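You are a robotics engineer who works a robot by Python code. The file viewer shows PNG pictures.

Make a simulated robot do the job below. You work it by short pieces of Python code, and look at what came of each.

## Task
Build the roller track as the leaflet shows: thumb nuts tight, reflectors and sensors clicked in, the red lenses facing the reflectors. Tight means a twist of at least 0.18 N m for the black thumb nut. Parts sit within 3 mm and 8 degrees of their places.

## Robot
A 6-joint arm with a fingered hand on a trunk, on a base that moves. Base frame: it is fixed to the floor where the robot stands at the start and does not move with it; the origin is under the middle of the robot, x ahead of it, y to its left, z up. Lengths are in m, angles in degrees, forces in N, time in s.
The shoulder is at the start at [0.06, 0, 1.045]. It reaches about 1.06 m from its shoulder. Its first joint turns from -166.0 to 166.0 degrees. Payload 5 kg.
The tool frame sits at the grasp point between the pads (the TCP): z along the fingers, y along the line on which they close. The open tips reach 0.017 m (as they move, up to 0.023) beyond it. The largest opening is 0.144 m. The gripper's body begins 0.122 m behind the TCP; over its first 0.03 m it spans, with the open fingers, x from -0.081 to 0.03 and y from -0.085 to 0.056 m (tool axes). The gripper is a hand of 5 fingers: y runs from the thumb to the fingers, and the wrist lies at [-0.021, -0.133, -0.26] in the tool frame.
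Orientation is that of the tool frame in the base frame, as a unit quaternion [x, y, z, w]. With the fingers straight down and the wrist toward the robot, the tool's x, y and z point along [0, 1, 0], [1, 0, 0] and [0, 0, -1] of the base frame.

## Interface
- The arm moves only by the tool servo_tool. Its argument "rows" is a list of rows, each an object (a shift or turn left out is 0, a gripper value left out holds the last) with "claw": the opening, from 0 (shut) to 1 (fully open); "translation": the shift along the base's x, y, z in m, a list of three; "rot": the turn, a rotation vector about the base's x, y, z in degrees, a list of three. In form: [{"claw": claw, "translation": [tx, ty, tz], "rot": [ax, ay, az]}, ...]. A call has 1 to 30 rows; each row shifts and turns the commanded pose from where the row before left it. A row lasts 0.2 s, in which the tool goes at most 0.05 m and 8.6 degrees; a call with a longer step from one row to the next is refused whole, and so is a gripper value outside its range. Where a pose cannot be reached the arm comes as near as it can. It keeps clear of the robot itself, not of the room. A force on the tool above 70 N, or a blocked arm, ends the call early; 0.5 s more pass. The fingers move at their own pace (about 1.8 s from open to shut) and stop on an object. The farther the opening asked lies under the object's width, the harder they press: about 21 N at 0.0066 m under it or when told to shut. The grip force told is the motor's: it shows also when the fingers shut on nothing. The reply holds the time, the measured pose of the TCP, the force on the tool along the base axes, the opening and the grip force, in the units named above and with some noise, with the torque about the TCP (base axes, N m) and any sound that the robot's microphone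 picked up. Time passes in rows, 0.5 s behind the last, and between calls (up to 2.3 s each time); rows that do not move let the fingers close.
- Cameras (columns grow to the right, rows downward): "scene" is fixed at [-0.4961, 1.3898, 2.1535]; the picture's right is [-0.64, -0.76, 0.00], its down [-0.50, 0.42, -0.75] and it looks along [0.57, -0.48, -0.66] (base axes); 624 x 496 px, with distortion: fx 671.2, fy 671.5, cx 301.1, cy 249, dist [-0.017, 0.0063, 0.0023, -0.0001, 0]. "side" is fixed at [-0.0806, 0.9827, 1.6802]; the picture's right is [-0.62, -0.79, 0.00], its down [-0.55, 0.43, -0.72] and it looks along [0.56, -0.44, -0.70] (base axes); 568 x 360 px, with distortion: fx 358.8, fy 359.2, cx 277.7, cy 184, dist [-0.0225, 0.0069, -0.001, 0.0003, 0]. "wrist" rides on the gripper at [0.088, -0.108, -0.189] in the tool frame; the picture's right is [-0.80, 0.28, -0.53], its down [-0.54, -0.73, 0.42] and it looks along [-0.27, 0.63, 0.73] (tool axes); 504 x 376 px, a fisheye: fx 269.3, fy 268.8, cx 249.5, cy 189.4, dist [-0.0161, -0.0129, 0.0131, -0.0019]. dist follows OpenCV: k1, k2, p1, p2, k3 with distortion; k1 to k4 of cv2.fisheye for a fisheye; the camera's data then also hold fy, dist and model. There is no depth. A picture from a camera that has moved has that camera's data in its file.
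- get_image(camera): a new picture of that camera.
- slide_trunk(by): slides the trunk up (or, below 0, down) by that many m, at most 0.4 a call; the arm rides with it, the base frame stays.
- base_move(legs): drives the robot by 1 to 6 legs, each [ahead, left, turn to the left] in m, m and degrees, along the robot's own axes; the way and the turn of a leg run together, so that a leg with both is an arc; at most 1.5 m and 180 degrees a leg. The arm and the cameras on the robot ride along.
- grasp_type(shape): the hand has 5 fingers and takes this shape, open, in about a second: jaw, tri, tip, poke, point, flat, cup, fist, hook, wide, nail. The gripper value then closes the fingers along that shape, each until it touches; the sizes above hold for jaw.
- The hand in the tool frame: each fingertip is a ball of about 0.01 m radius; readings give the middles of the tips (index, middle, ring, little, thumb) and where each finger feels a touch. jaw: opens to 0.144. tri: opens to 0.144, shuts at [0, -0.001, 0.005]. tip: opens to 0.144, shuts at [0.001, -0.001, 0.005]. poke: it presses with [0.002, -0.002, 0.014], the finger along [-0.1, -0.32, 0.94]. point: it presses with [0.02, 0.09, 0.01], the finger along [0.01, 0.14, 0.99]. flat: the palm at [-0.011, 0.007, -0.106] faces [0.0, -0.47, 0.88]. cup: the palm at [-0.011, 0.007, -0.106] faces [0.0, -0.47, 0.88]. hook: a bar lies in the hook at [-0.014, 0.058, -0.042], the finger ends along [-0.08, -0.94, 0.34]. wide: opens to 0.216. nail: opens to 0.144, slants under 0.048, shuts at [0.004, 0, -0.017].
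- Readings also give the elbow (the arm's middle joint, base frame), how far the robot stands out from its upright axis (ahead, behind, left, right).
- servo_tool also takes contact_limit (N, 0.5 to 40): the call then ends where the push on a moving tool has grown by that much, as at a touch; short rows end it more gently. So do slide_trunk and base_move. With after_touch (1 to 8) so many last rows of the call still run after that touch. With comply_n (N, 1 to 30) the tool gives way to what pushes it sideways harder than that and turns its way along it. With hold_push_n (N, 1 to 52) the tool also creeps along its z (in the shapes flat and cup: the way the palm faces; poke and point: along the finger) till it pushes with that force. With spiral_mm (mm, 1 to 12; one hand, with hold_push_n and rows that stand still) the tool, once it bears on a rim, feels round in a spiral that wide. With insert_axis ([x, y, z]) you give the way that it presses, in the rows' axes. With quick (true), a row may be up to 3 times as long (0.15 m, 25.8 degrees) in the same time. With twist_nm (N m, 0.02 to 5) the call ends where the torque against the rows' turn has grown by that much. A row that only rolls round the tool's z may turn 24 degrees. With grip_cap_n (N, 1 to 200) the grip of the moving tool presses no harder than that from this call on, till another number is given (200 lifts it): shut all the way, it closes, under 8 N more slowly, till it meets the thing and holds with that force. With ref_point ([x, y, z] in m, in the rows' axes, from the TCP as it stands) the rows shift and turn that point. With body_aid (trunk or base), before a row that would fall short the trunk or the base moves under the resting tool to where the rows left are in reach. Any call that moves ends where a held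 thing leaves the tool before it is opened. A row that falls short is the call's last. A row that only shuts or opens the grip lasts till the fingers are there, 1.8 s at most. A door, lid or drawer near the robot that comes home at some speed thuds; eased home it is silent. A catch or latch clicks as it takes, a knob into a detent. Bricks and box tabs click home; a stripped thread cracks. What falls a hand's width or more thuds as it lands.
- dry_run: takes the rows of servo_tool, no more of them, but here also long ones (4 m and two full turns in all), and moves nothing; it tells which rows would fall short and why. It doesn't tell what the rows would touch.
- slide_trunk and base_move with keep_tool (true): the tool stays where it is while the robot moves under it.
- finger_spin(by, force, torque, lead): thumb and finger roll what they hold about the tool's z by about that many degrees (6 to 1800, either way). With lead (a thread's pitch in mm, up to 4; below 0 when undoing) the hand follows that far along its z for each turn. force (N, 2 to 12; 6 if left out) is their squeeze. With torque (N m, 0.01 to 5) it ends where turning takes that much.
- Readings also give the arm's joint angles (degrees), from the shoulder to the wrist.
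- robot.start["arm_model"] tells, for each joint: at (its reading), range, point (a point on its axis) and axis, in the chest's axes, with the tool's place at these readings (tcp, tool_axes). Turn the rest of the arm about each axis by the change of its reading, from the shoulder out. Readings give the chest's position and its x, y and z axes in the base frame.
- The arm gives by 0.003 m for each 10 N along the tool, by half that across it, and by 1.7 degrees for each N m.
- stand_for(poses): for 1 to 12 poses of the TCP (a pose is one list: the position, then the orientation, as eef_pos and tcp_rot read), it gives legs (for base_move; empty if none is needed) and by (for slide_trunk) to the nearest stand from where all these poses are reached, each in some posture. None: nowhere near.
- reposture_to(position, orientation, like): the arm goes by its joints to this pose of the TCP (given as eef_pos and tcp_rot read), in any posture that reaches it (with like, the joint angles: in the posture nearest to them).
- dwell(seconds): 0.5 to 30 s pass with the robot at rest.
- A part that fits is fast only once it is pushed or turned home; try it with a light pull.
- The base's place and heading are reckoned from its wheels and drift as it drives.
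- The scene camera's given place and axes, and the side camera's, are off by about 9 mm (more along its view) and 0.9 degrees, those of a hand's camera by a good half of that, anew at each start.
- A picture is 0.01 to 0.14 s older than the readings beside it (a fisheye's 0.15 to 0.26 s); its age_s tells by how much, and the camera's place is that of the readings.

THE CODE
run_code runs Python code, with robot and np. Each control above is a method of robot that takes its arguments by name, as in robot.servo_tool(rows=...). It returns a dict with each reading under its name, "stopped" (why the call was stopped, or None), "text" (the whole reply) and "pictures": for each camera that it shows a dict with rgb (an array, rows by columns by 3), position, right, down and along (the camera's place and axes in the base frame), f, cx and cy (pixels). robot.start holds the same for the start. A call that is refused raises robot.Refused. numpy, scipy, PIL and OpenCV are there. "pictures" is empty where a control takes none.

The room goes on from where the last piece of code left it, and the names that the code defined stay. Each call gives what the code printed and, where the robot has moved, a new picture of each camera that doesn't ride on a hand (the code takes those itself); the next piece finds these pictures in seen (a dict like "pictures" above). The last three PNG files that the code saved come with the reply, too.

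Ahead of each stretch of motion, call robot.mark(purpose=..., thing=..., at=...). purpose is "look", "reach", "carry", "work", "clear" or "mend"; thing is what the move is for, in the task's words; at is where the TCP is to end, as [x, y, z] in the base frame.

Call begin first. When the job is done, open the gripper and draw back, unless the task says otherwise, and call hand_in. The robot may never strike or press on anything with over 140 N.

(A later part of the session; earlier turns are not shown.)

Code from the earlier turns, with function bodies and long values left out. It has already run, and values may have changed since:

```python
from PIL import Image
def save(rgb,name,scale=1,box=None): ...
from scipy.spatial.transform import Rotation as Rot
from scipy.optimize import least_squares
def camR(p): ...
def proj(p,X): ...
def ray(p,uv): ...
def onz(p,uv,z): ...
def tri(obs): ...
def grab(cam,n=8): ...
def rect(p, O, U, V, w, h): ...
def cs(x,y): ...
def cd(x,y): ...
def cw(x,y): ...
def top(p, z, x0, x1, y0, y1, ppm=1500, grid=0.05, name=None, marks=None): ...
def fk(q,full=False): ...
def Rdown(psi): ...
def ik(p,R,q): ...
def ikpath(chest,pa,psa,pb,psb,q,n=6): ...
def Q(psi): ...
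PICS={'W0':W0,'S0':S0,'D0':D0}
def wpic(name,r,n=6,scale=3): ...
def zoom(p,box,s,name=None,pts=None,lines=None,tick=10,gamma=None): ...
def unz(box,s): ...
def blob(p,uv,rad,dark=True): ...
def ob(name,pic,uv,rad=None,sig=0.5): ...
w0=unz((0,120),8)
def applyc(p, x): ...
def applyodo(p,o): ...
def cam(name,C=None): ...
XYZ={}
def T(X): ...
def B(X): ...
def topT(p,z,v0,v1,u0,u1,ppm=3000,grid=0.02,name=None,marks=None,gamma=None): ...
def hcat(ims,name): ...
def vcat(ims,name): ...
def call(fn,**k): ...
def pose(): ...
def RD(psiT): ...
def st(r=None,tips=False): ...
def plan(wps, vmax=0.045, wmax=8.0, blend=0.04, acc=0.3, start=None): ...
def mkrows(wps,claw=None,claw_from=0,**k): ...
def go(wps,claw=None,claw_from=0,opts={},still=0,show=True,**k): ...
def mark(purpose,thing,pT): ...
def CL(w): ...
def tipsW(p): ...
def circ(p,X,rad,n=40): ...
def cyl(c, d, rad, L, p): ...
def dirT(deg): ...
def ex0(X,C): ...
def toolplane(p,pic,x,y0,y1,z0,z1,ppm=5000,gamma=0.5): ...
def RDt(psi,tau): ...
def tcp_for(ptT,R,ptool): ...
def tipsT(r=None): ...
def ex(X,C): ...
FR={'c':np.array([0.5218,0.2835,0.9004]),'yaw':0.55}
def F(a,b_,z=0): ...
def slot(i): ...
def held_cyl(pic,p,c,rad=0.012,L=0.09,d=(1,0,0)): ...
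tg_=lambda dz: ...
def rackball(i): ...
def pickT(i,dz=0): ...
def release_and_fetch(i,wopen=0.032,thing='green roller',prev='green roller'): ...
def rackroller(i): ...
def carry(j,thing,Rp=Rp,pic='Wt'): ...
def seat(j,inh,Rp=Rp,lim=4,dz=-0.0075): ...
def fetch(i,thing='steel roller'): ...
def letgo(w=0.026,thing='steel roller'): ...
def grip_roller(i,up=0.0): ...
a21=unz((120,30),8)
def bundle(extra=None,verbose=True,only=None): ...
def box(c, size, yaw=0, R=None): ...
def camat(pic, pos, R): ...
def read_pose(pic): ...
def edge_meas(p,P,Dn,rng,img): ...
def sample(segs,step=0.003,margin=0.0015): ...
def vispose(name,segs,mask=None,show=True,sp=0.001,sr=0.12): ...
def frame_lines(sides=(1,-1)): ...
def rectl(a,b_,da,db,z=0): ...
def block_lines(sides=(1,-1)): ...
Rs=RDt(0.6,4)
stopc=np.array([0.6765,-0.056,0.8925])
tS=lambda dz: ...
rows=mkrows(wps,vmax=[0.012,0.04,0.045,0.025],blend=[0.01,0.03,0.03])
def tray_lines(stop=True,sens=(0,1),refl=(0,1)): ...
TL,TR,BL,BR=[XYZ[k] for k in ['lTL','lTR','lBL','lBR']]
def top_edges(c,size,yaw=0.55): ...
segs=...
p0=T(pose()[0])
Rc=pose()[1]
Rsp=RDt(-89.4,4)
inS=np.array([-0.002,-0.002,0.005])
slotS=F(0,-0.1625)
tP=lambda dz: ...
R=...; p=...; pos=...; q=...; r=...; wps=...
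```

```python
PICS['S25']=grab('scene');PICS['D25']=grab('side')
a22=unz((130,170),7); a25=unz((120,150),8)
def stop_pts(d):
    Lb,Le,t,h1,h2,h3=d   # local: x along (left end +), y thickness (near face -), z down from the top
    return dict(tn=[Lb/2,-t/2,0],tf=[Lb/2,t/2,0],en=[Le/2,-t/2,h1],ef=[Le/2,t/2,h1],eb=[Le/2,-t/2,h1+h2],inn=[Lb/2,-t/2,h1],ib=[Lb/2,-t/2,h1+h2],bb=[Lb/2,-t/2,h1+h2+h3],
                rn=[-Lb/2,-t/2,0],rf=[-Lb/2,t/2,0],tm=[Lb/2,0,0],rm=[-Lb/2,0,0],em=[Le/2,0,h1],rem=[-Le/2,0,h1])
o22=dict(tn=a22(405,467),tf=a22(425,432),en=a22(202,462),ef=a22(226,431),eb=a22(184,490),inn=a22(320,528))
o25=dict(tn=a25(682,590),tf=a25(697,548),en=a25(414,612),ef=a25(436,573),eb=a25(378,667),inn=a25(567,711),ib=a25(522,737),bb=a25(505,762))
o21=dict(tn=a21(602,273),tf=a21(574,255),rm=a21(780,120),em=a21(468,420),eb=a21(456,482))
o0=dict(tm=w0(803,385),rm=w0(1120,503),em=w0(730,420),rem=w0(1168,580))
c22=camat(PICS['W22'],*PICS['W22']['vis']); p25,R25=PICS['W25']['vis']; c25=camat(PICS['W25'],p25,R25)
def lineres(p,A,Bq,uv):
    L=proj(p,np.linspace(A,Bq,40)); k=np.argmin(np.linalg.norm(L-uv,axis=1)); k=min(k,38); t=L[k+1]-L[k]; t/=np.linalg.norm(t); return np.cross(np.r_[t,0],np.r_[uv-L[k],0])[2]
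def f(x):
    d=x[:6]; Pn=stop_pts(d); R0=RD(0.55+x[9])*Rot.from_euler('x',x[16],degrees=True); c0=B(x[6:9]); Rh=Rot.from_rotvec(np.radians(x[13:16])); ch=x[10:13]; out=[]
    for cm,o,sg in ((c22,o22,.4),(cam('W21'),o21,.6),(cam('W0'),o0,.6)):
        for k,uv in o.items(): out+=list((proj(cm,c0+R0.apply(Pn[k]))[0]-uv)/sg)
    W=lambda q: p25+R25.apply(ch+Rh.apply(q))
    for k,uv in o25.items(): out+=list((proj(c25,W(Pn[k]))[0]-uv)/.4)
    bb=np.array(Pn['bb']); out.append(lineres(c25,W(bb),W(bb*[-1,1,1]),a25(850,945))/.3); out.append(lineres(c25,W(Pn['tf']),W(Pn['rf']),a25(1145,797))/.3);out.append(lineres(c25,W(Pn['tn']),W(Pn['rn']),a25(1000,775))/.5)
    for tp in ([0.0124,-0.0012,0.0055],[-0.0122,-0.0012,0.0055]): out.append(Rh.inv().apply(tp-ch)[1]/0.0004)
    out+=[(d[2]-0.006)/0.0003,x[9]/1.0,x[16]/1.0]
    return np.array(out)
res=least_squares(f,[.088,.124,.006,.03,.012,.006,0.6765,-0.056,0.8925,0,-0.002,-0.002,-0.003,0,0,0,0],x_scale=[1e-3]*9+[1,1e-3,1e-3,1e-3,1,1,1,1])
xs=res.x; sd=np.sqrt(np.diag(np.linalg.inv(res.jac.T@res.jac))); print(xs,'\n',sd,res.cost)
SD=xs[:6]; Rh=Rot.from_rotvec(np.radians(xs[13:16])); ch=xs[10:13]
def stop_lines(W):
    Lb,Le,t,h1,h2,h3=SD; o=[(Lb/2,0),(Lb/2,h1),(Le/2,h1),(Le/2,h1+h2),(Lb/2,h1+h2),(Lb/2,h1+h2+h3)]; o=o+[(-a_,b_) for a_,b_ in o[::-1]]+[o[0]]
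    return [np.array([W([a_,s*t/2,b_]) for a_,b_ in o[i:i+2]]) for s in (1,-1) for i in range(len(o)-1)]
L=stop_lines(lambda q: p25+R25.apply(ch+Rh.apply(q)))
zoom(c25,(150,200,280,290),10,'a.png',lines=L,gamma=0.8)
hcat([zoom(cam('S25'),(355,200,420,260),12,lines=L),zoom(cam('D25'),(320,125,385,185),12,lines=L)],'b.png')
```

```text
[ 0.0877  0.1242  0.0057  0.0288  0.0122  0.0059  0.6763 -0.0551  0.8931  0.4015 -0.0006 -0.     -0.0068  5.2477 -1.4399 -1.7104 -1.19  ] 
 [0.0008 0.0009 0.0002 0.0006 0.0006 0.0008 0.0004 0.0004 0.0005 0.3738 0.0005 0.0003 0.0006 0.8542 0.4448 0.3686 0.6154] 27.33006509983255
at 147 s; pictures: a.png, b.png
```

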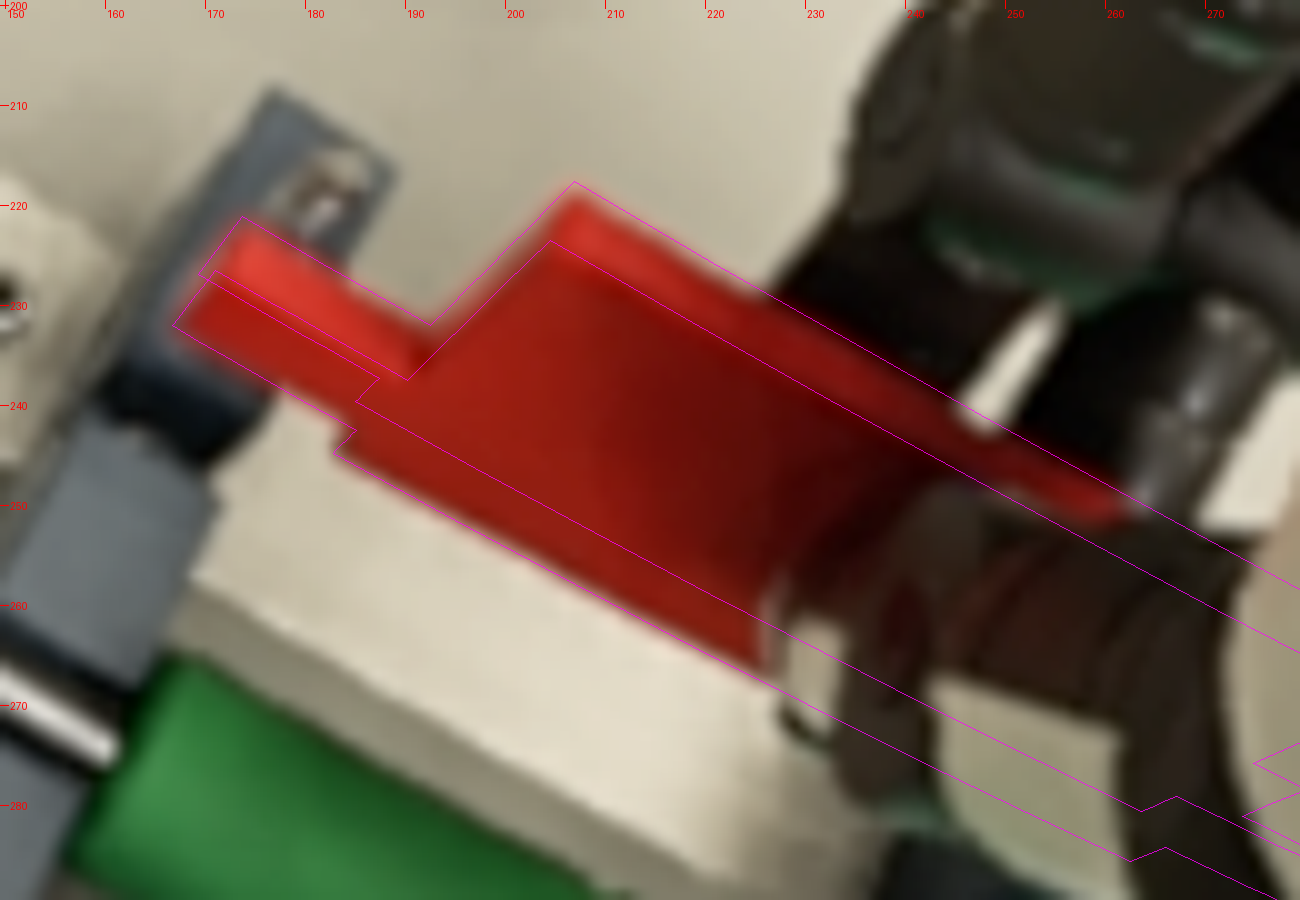

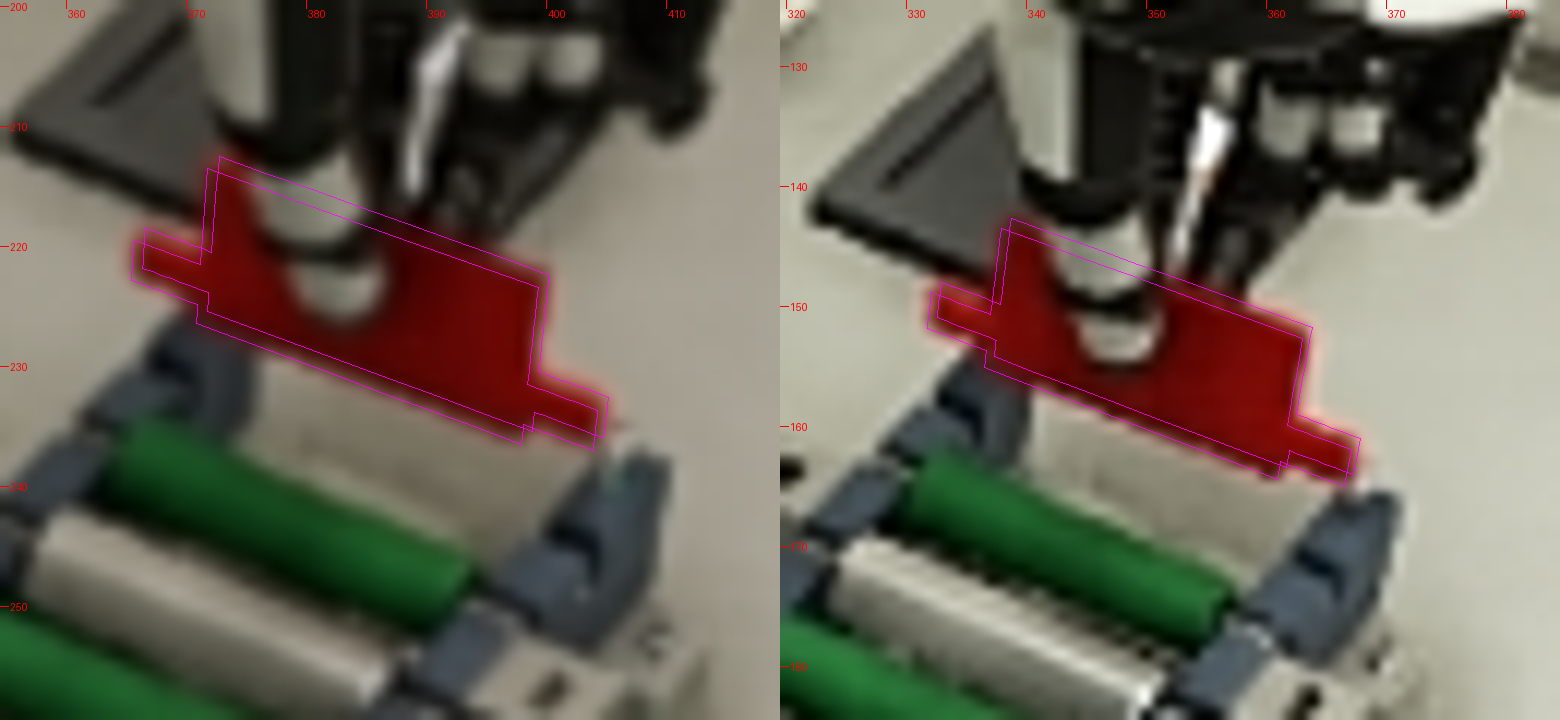

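```python
Rh=Rot.from_rotvec(np.radians([5.2,-1.1,-1.6])); earb=ch+Rot.from_rotvec(np.radians(xs[13:16])).apply([0,0,SD[3]+SD[4]])
Rsp=RD(-89.4)*Rh.inv()
tP=lambda dz: tcp_for(slotS+[0,0,dz],Rsp,earb)
r=go([(tP(0.012),Rsp),(tP(0.004),Rsp)],vmax=0.008,acc=0.5,blend=0.003,start=(p25,R25)); print(tP(0.004))
q=wpic('W26',r); p,pos,R=vispose('W26',frame_lines((1,))[:-2]+block_lines((1,)))
print('ear',T(pos+R.apply(earb))-slotS, 'rot err',np.degrees(T((R*Rsp.inv()).as_rotvec())))
zoom(p,(130,170,290,330),9,'a.png',lines=frame_lines()+stop_lines(lambda q: pos+R.apply(ch+Rot.from_rotvec(np.radians(xs[13:16])).apply(q))),gamma=0.8)
```

```text
t 148.6 T [0.524  0.119  0.9364] psi -90.90 zax [ 1.14 -5.13] F [-0.3 -0.6 -1. ] M [0.   0.   0.04] w 0.0005 gf 10.1 stop None
    | touch: [[0.0118, 0.002, 0.0059], [-0.0114, 0.0011, 0.0044], -, -, [0.0015, -0.0035, 0.0052]]
    | joints allow a turn about the tool's z of: [150.0, -50.0]
[0.5252 0.1202 0.9376]
W26 n 115 med 0.21 shift mm [0.08 0.71 0.86] deg [ 0.01 -0.   -0.03] TCP [0.5241 0.1194 0.9374]
ear [-0.0011 -0.0008  0.0038] rot err [ 0.044  -0.0203  0.0344]
at 149 s; pictures: scene, side, W26.png, a.png
```

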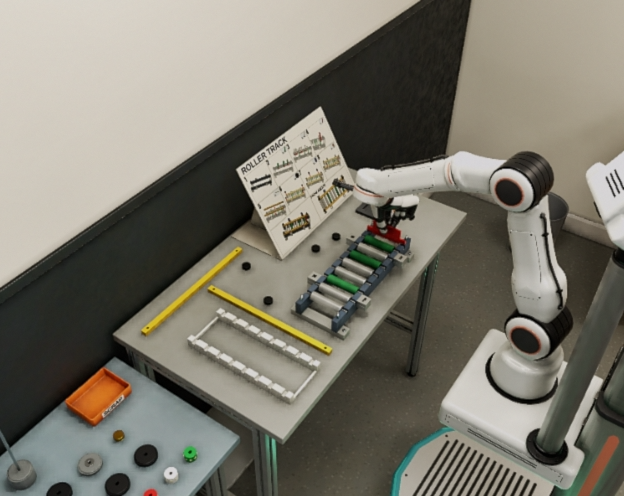

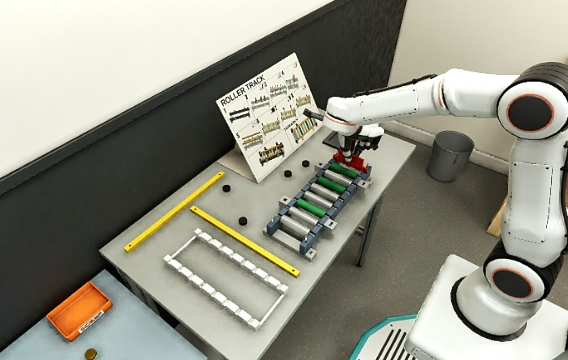

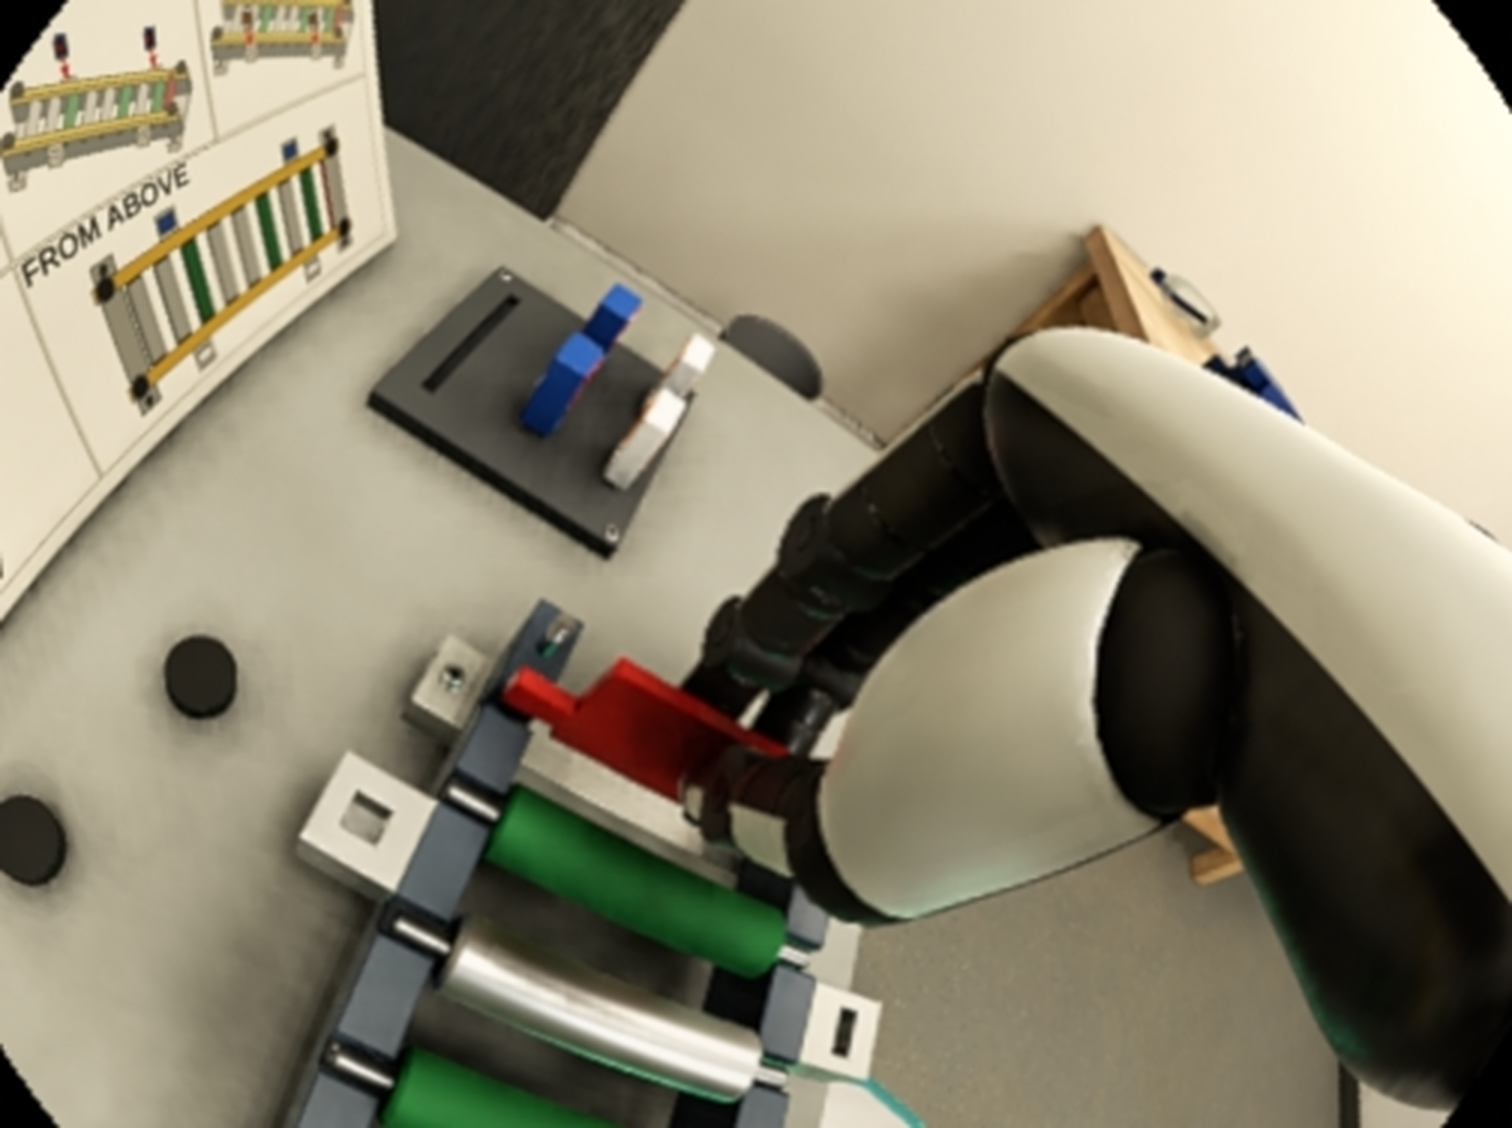

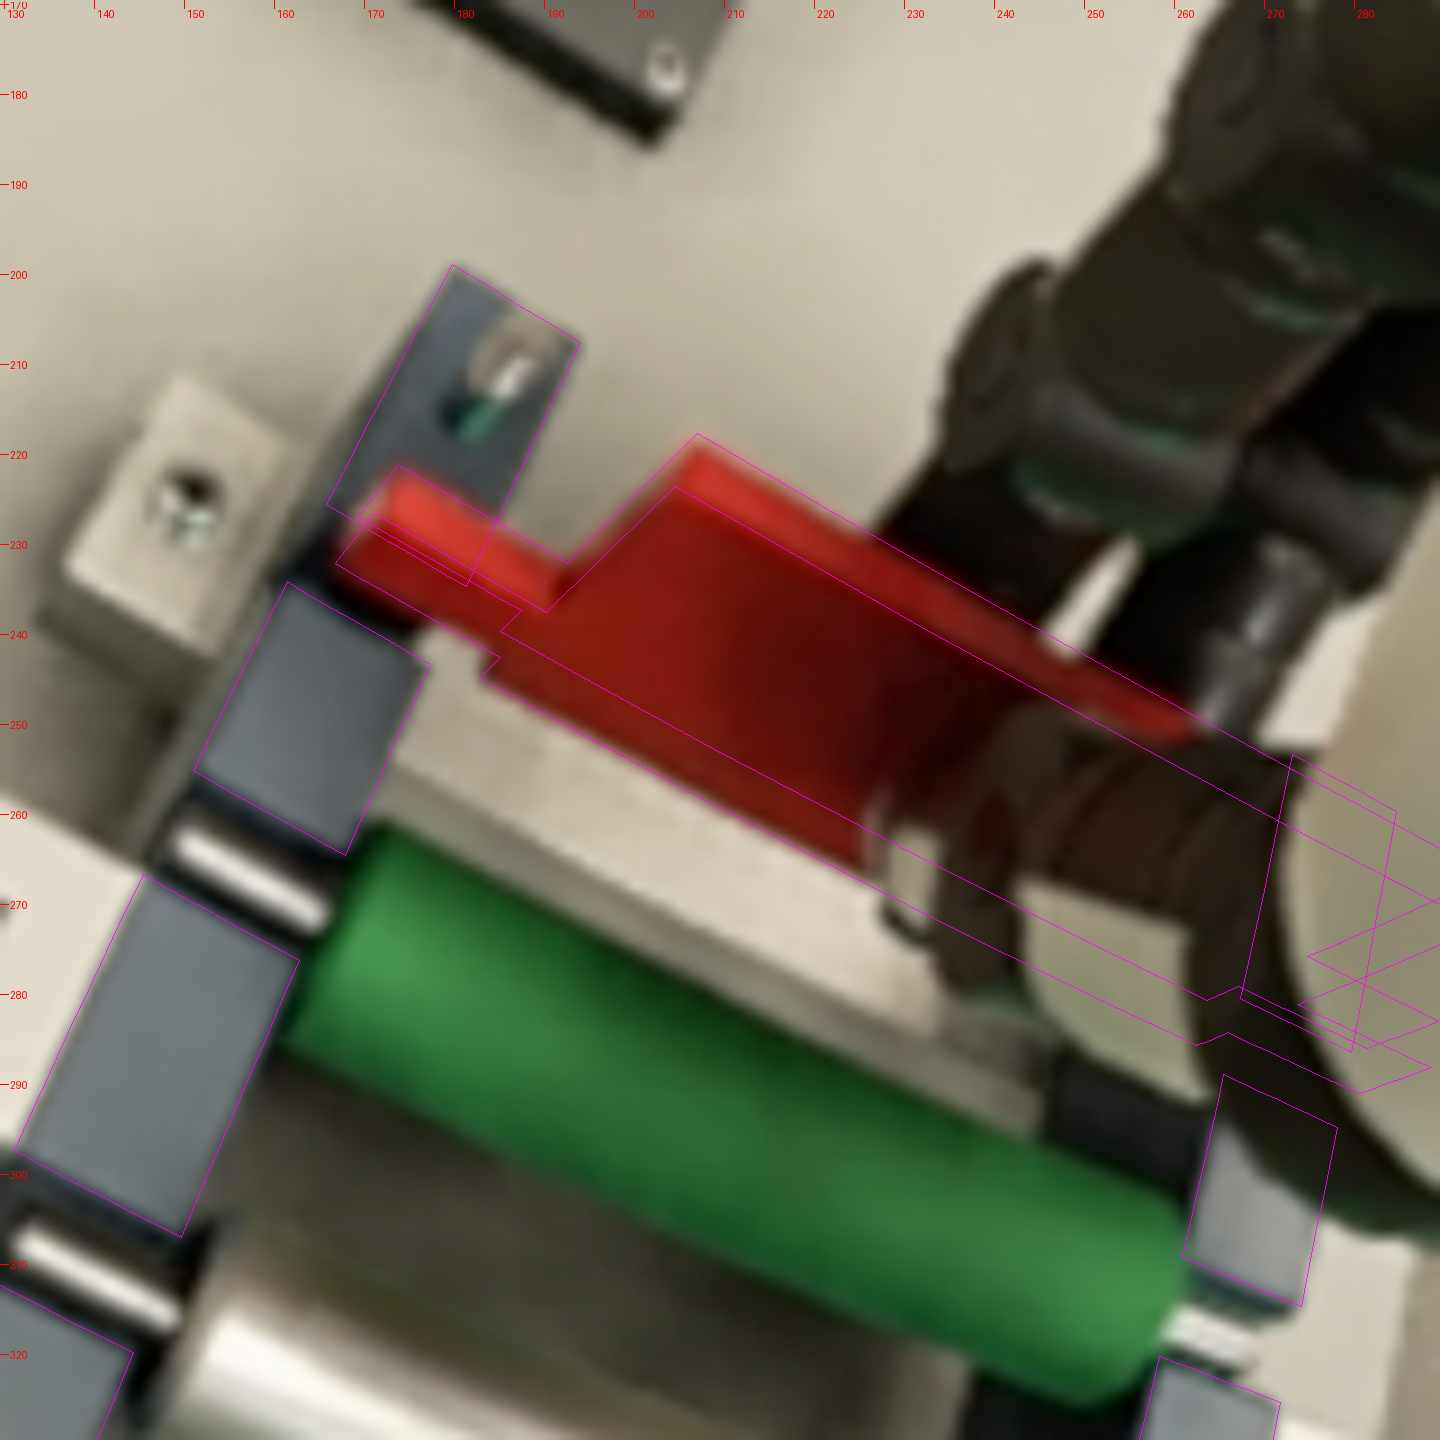

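```python
r=go([(tP(0.002),Rsp),(tP(-0.015),Rsp)],vmax=0.003,acc=1,blend=0.001,start=(pos,R),opts=dict(contact_limit=4))
q=wpic('W27',r); p,pos,R=vispose('W27',frame_lines((1,))[:-2]+block_lines((1,)))
print('ear',T(pos+R.apply(earb))-slotS)
zoom(p,(130,170,290,330),9,'W27.png',lines=frame_lines()+stop_lines(lambda q: pos+R.apply(ch+Rot.from_rotvec(np.radians(xs[13:16])).apply(q))),gamma=0.8)
```

```text
t 150.8 T [0.5253 0.1201 0.9218] psi -90.90 zax [ 1.14 -5.13] F [-0.5 -0.7  1.2] M [-0.002  0.032  0.01 ] w 0.0008 gf 9.6 stop stopped in row 7: the force on the tool changed by as much as was asked; the commanded pose now lies on the row's line, as far along as the tool got
    | touch: [[0.0118, 0.0022, 0.0052], [-0.0115, 0.0018, 0.0045], -, -, [0.0006, -0.0044, 0.0048]]
    | joints allow a turn about the tool's z of: [150.0, -60.0]
    | stopped in row 7: the force on the tool changed by as much as was asked; the commanded pose now lies on the row's line, as far along as the tool got
W27 n 114 med 0.23 shift mm [-0.21  0.4  -0.24] deg [-0.    0.01 -0.05] TCP [0.525  0.1202 0.9214]
ear [-0.0002  0.     -0.0122]
at 151 s; pictures: scene, side, W27.png
```

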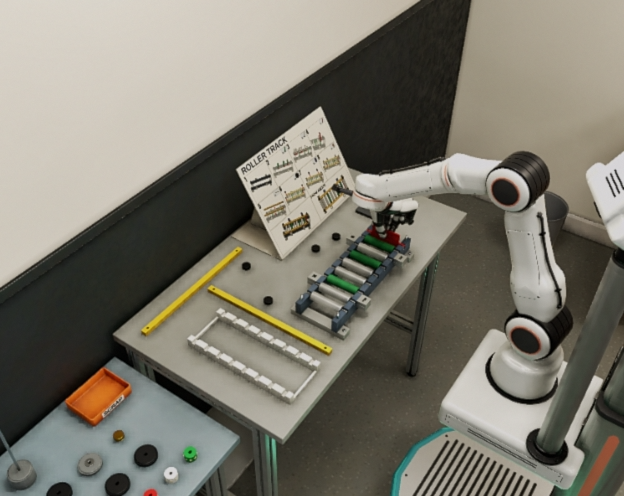

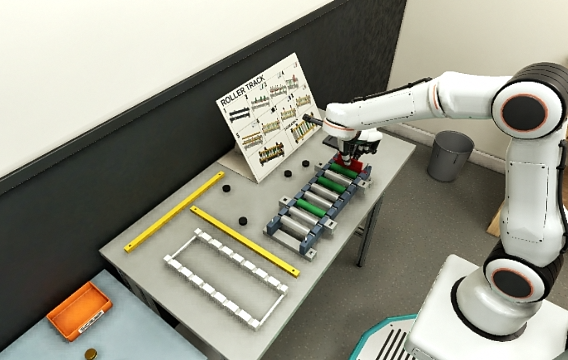

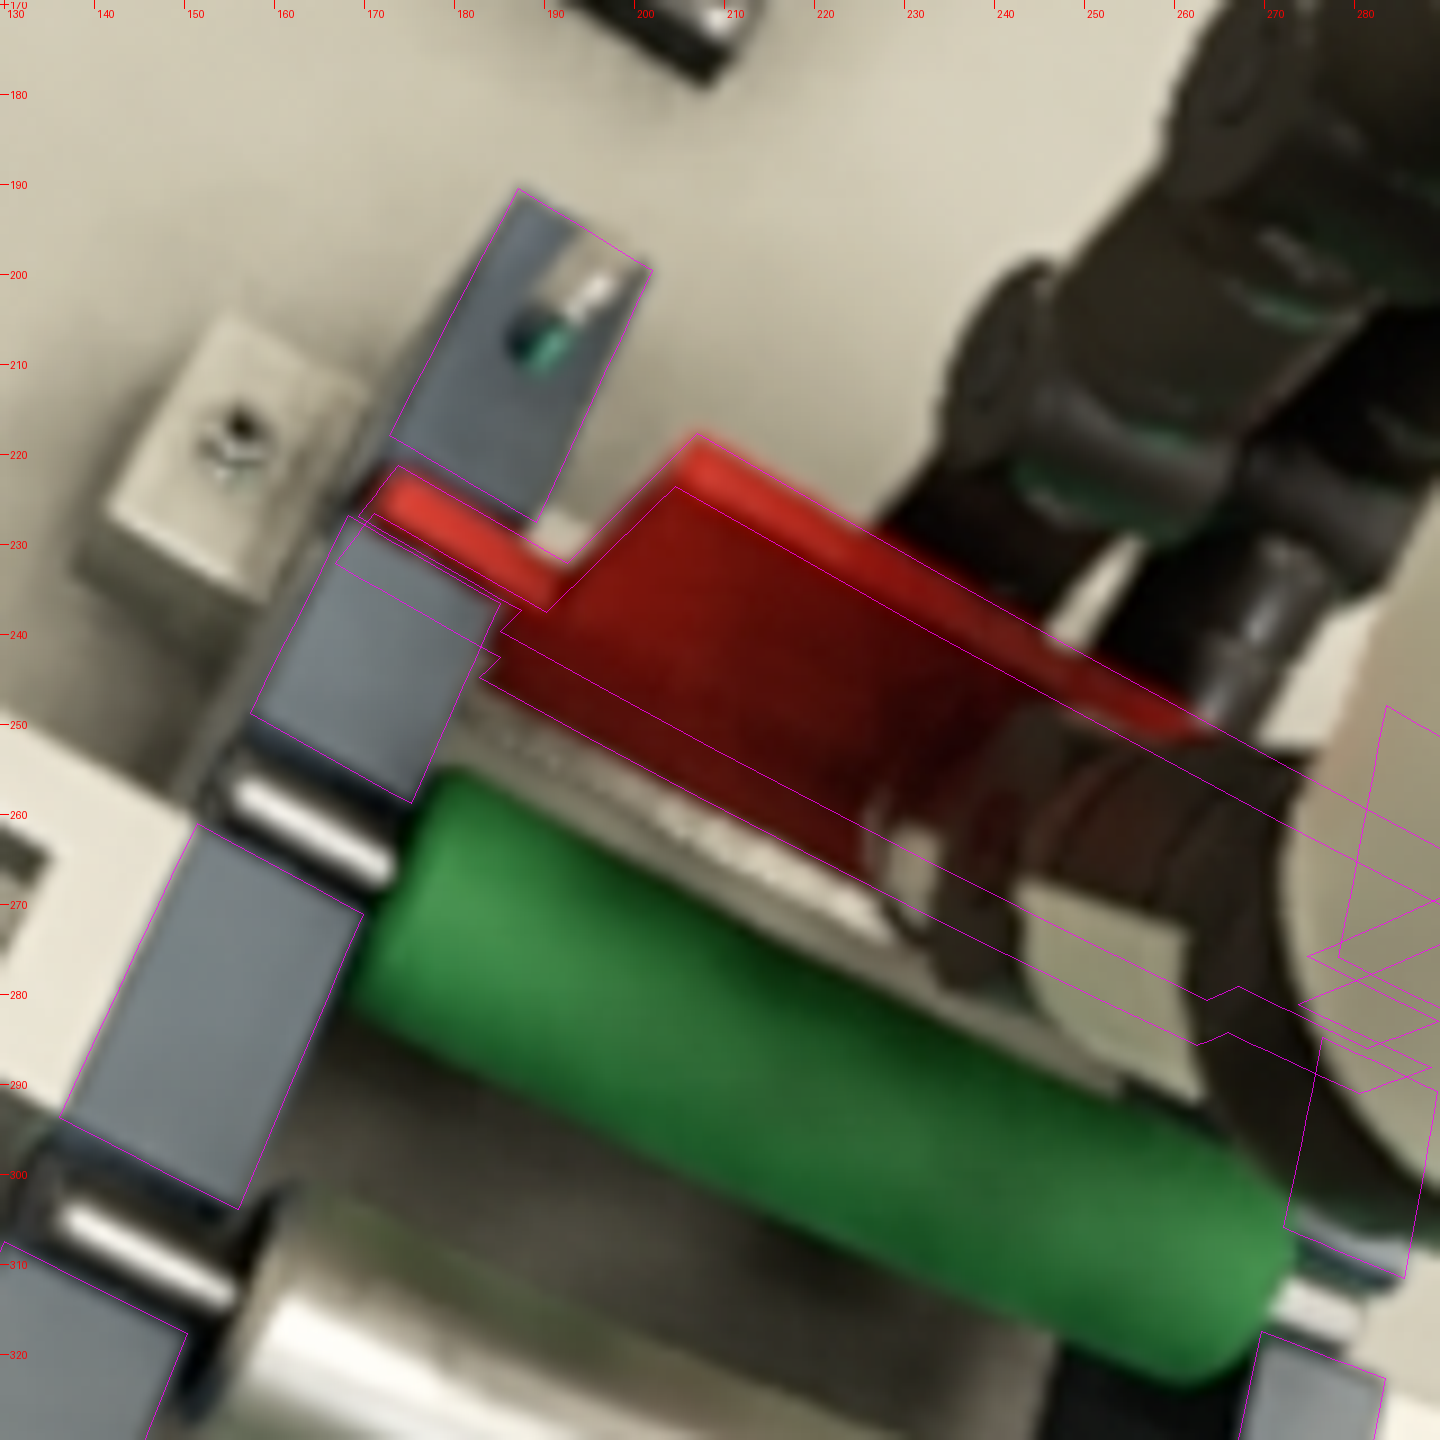

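```python
def stud_lines(a,b_,h=0.0187,rad=0.003,p=None): return cyl(F(a,b_,h/2),[0,0,1],rad,h,p)
ims=[]
for n,b_ in (('W14',1),('W13',1),('W7',1),('W27',-1),('W26',-1),('W12',-1)):
    p=camat(PICS[n],*PICS[n]['vis']); c=proj(p,B(F(0.056,b_*0.1845,0.009)))[0].astype(int)
    ims.append(zoom(p,(c[0]-16,c[1]-18,c[0]+16,c[1]+18),16,lines=stud_lines(0.056,b_*0.1845,p=p),tick=0,gamma=0.8))
hcat(ims[:3],'x1.png');hcat(ims[3:],'x2.png');vcat([Image.open('x1.png'),Image.open('x2.png')],'a.png')
RB=(T(XYZ['B1'])+T(XYZ['B2']))/2; RA=(T(XYZ['A1'])+T(XYZ['A2']))/2; print(RB,RA)
L=box(RB-[0,0,0.007],[0.4,0.016,0.014],0.7)+box(RA-[0,0,0.007],[0.016,0.4,0.014],0.19)
zoom(cam('W2'),(225,280,285,335),14,'x1.png',lines=L);zoom(cam('W1'),(20,200,80,255),14,'x2.png',lines=L)
hcat([Image.open('x1.png'),Image.open('x2.png')],'b.png')
zoom(cam('W2'),(190,40,330,160),10,'c.png',lines=L+[B([[0.96,0.3,0.8385],[0.96,1.0,0.8385]])],gamma=0.6)
```

```text
[0.641  0.5363 0.8531] [0.8735 0.5626 0.853 ]
at 151 s; pictures: x2.png, b.png, c.png
```

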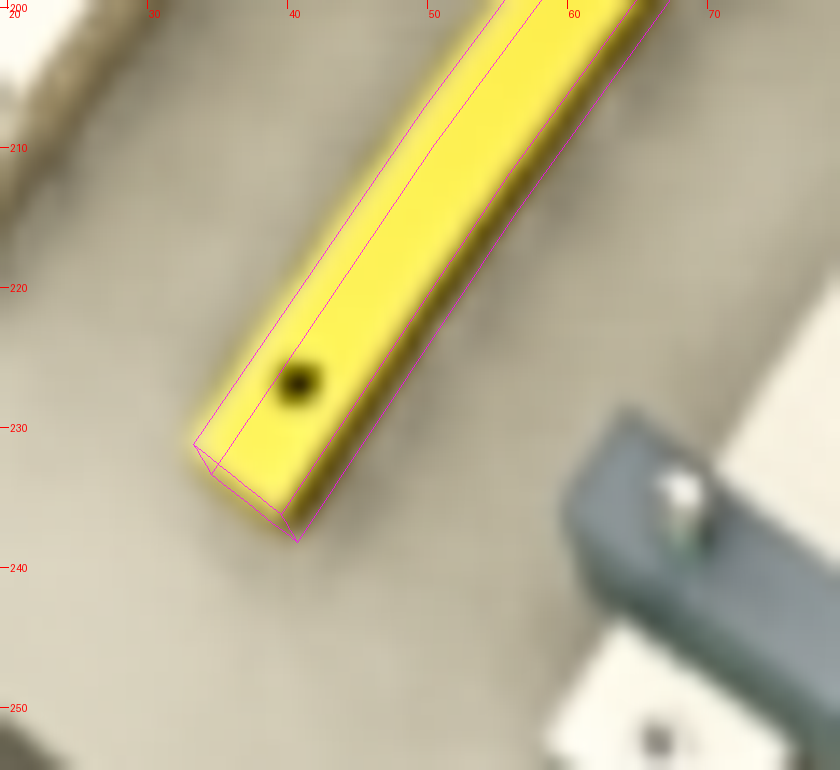

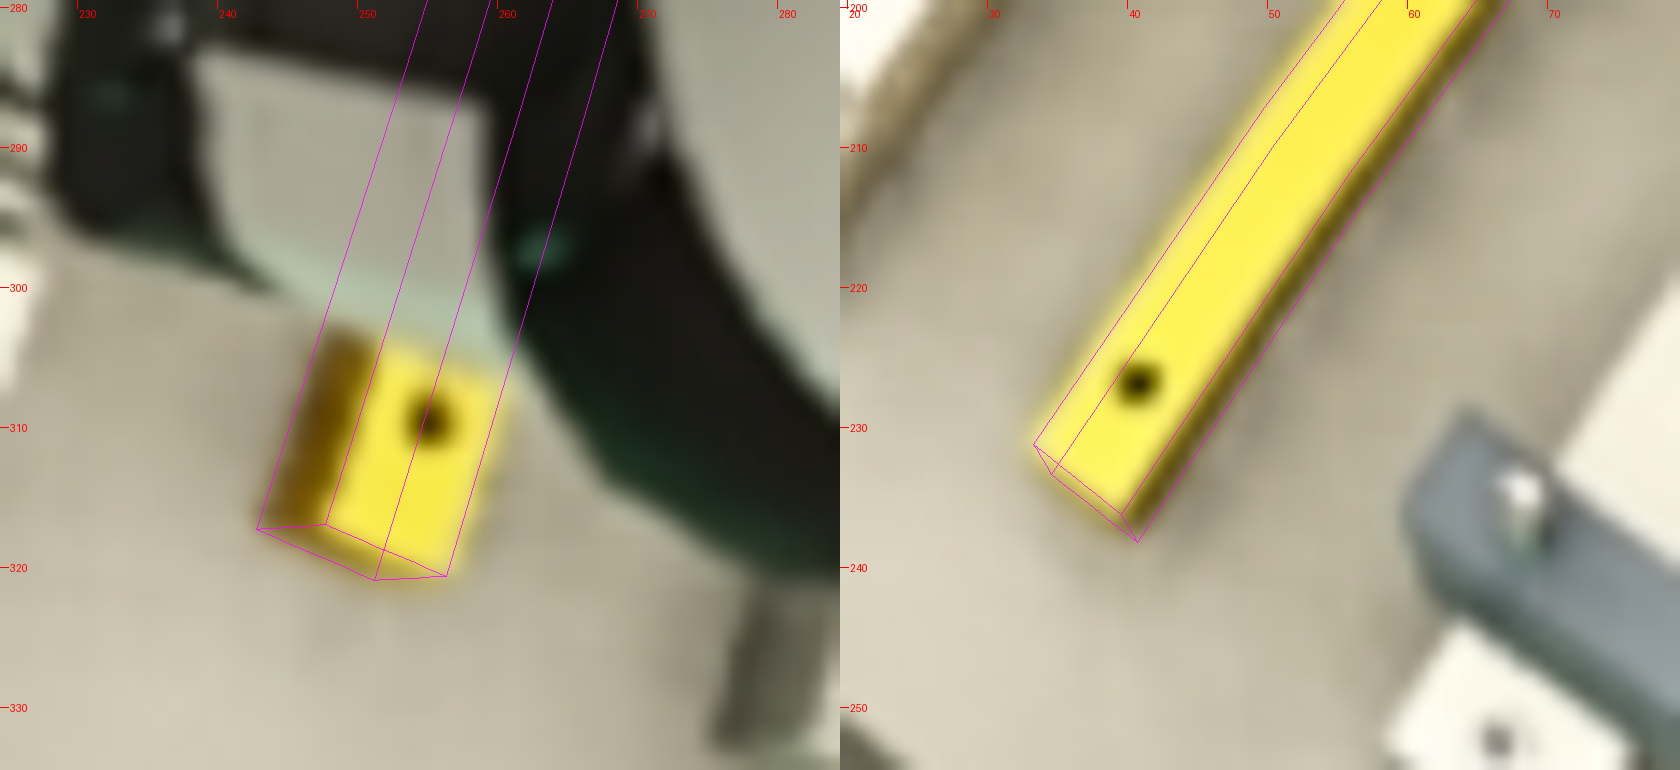

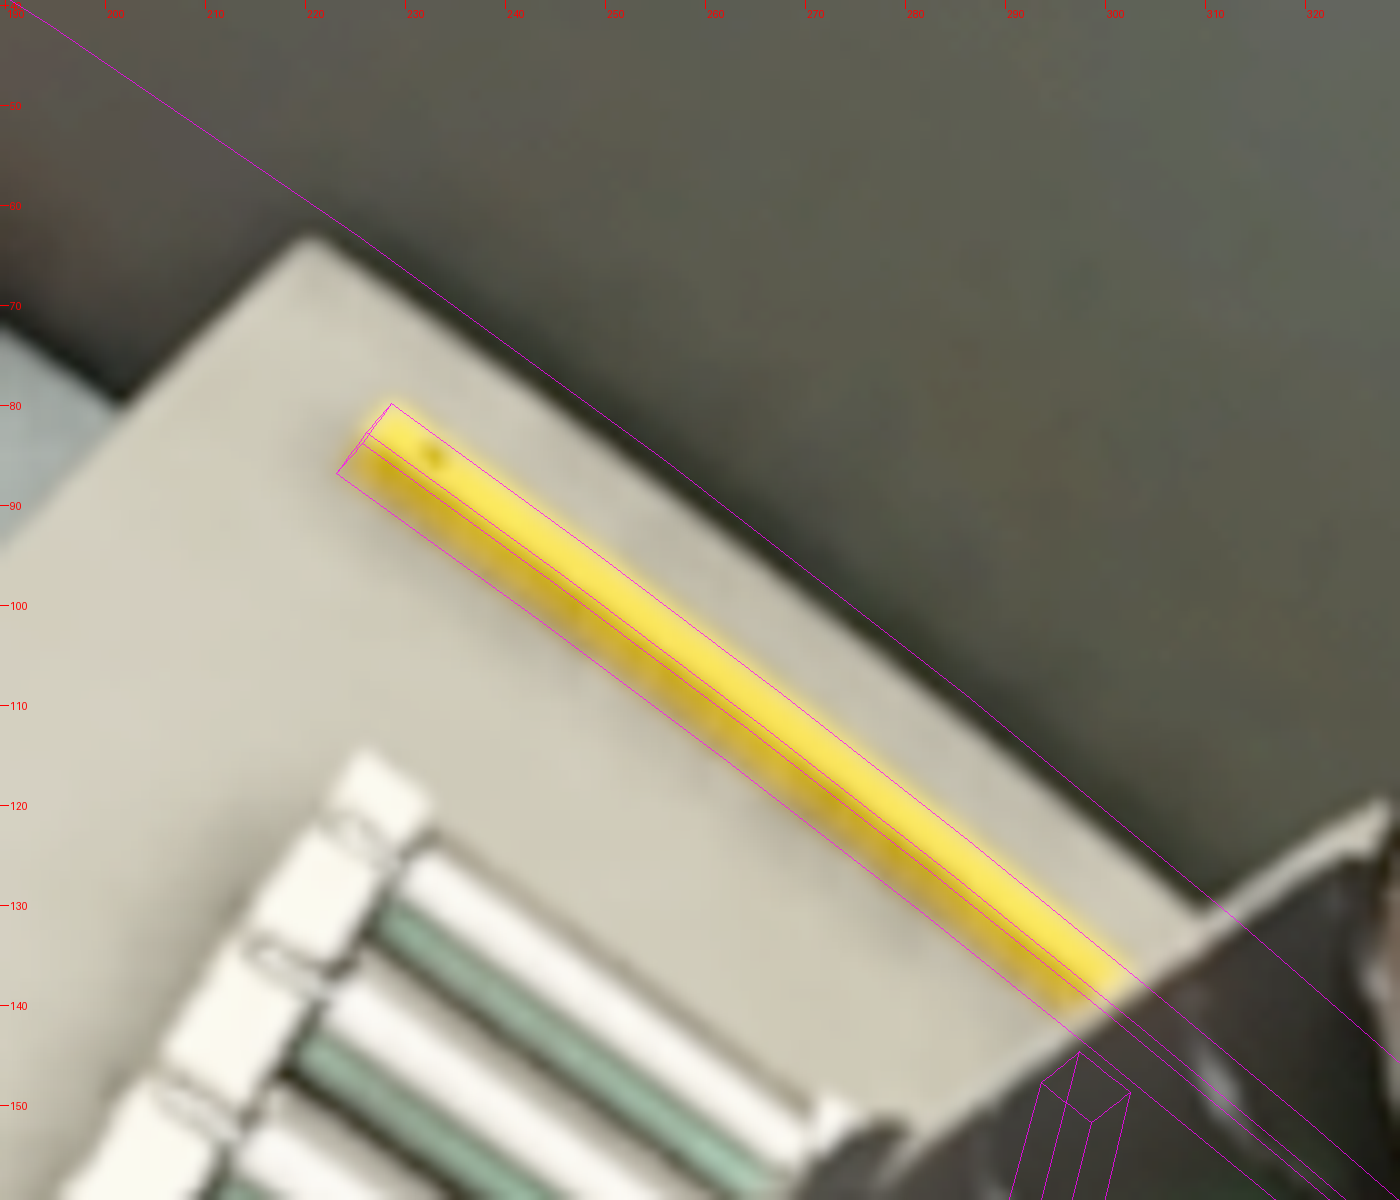

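View /workdir/runs/start0/a.png

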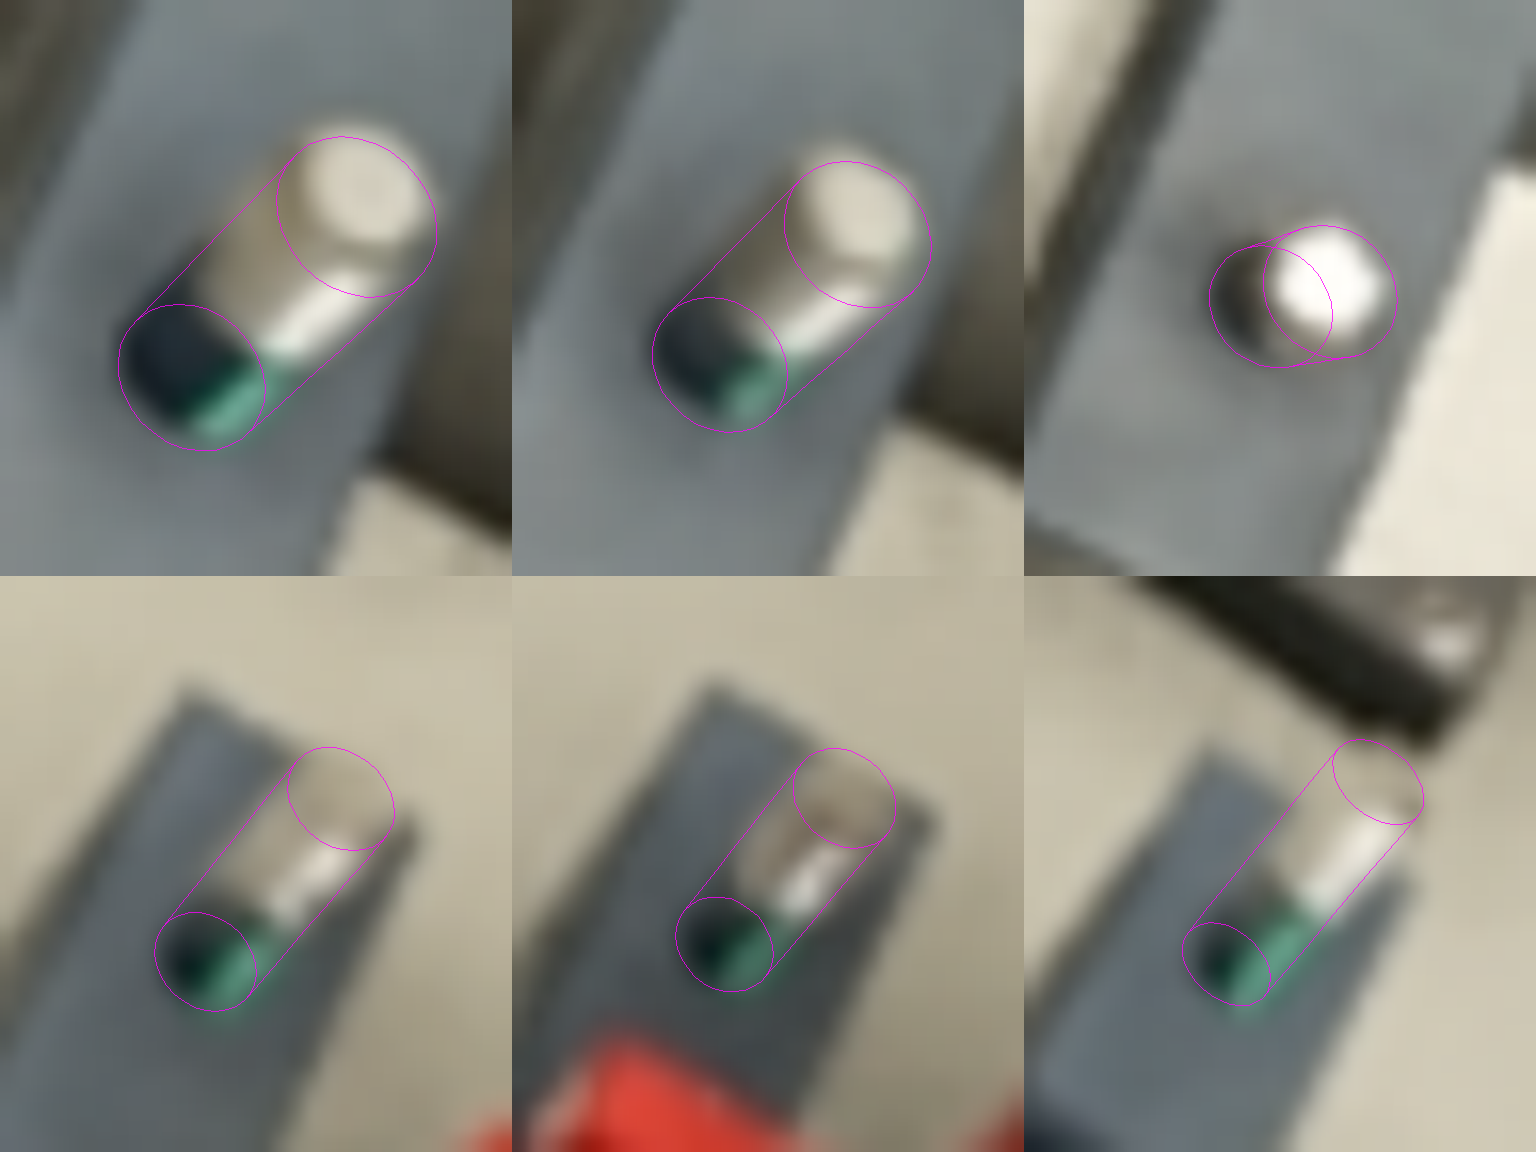

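```python
p0=T(pose()[0]); Rc=pose()[1]
mark('clear','red stop',p0+[0,0,0.03])
r=call('servo_tool',rows=[{'claw':CL(0.016)}]); st()
RrB=RDt(-89.3,3.5)
tB=lambda dz: tcp_for(RB+[0,0,dz],RrB,[0,-0.0003,0.005])
mark('reach','yellow rail',tB(-0.0035))
wps=[(p0+[0,0,0.035],Rc),(np.r_[tB(0)[:2]+[-0.01,-0.03],0.955],RrB),(tB(0.05),RrB),(tB(0.020),RrB)]
rows=mkrows(wps,vmax=[0.015,0.045,0.04,0.02],blend=[0.012,0.04,0.02]); rows[4]['claw']=CL(0.027)
r=call('servo_tool',rows=rows); st(tips=True); print(tB(0.02))
q=wpic('W28',r); p=camat(q,*read_pose(q))
zoom(p,(40,80,440,376),4,'a.png',lines=box(RB-[0,0,0.007],[0.4,0.016,0.014],0.7)+frame_lines(),pts=[XYZ['B1'],XYZ['B2'],XYZ['nut3'],XYZ['nut4']])
```

```text
t 152.3 T [0.5253 0.1201 0.9216] psi -90.90 zax [ 1.14 -5.13] F [-0.2 -0.4  0.4] M [ 0.004 -0.022 -0.02 ] w 0.0173 gf 0.1 stop None
    | mean force: [-0.11, 0.15, 0.28]
    | joints allow a turn about the tool's z of: [150.0, -60.0]
t 156.2 T [0.6403 0.537  0.8762] psi -89.46 zax [-0.16 -4.02] F [-0.4  0.   1. ] M [0.008 0.029 0.   ] w 0.0266 gf 0.1 stop None
    | joints allow a turn about the tool's z of: [30.0, -90.0]
    tips [[0.0114, 0.0225, 0.005], [-0.0116, 0.0242, 0.0061], [-0.0362, -0.0101, -0.079], [-0.0517, -0.0111, -0.0883], [0.0001, -0.0253, 0.0038]] q [-30.1, 49.8, 0.0, 61.7, -71.1, 111.4, 89.4]
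[0.641  0.5363 0.8781]
at 156 s; pictures: scene, side, W28.png, a.png
```

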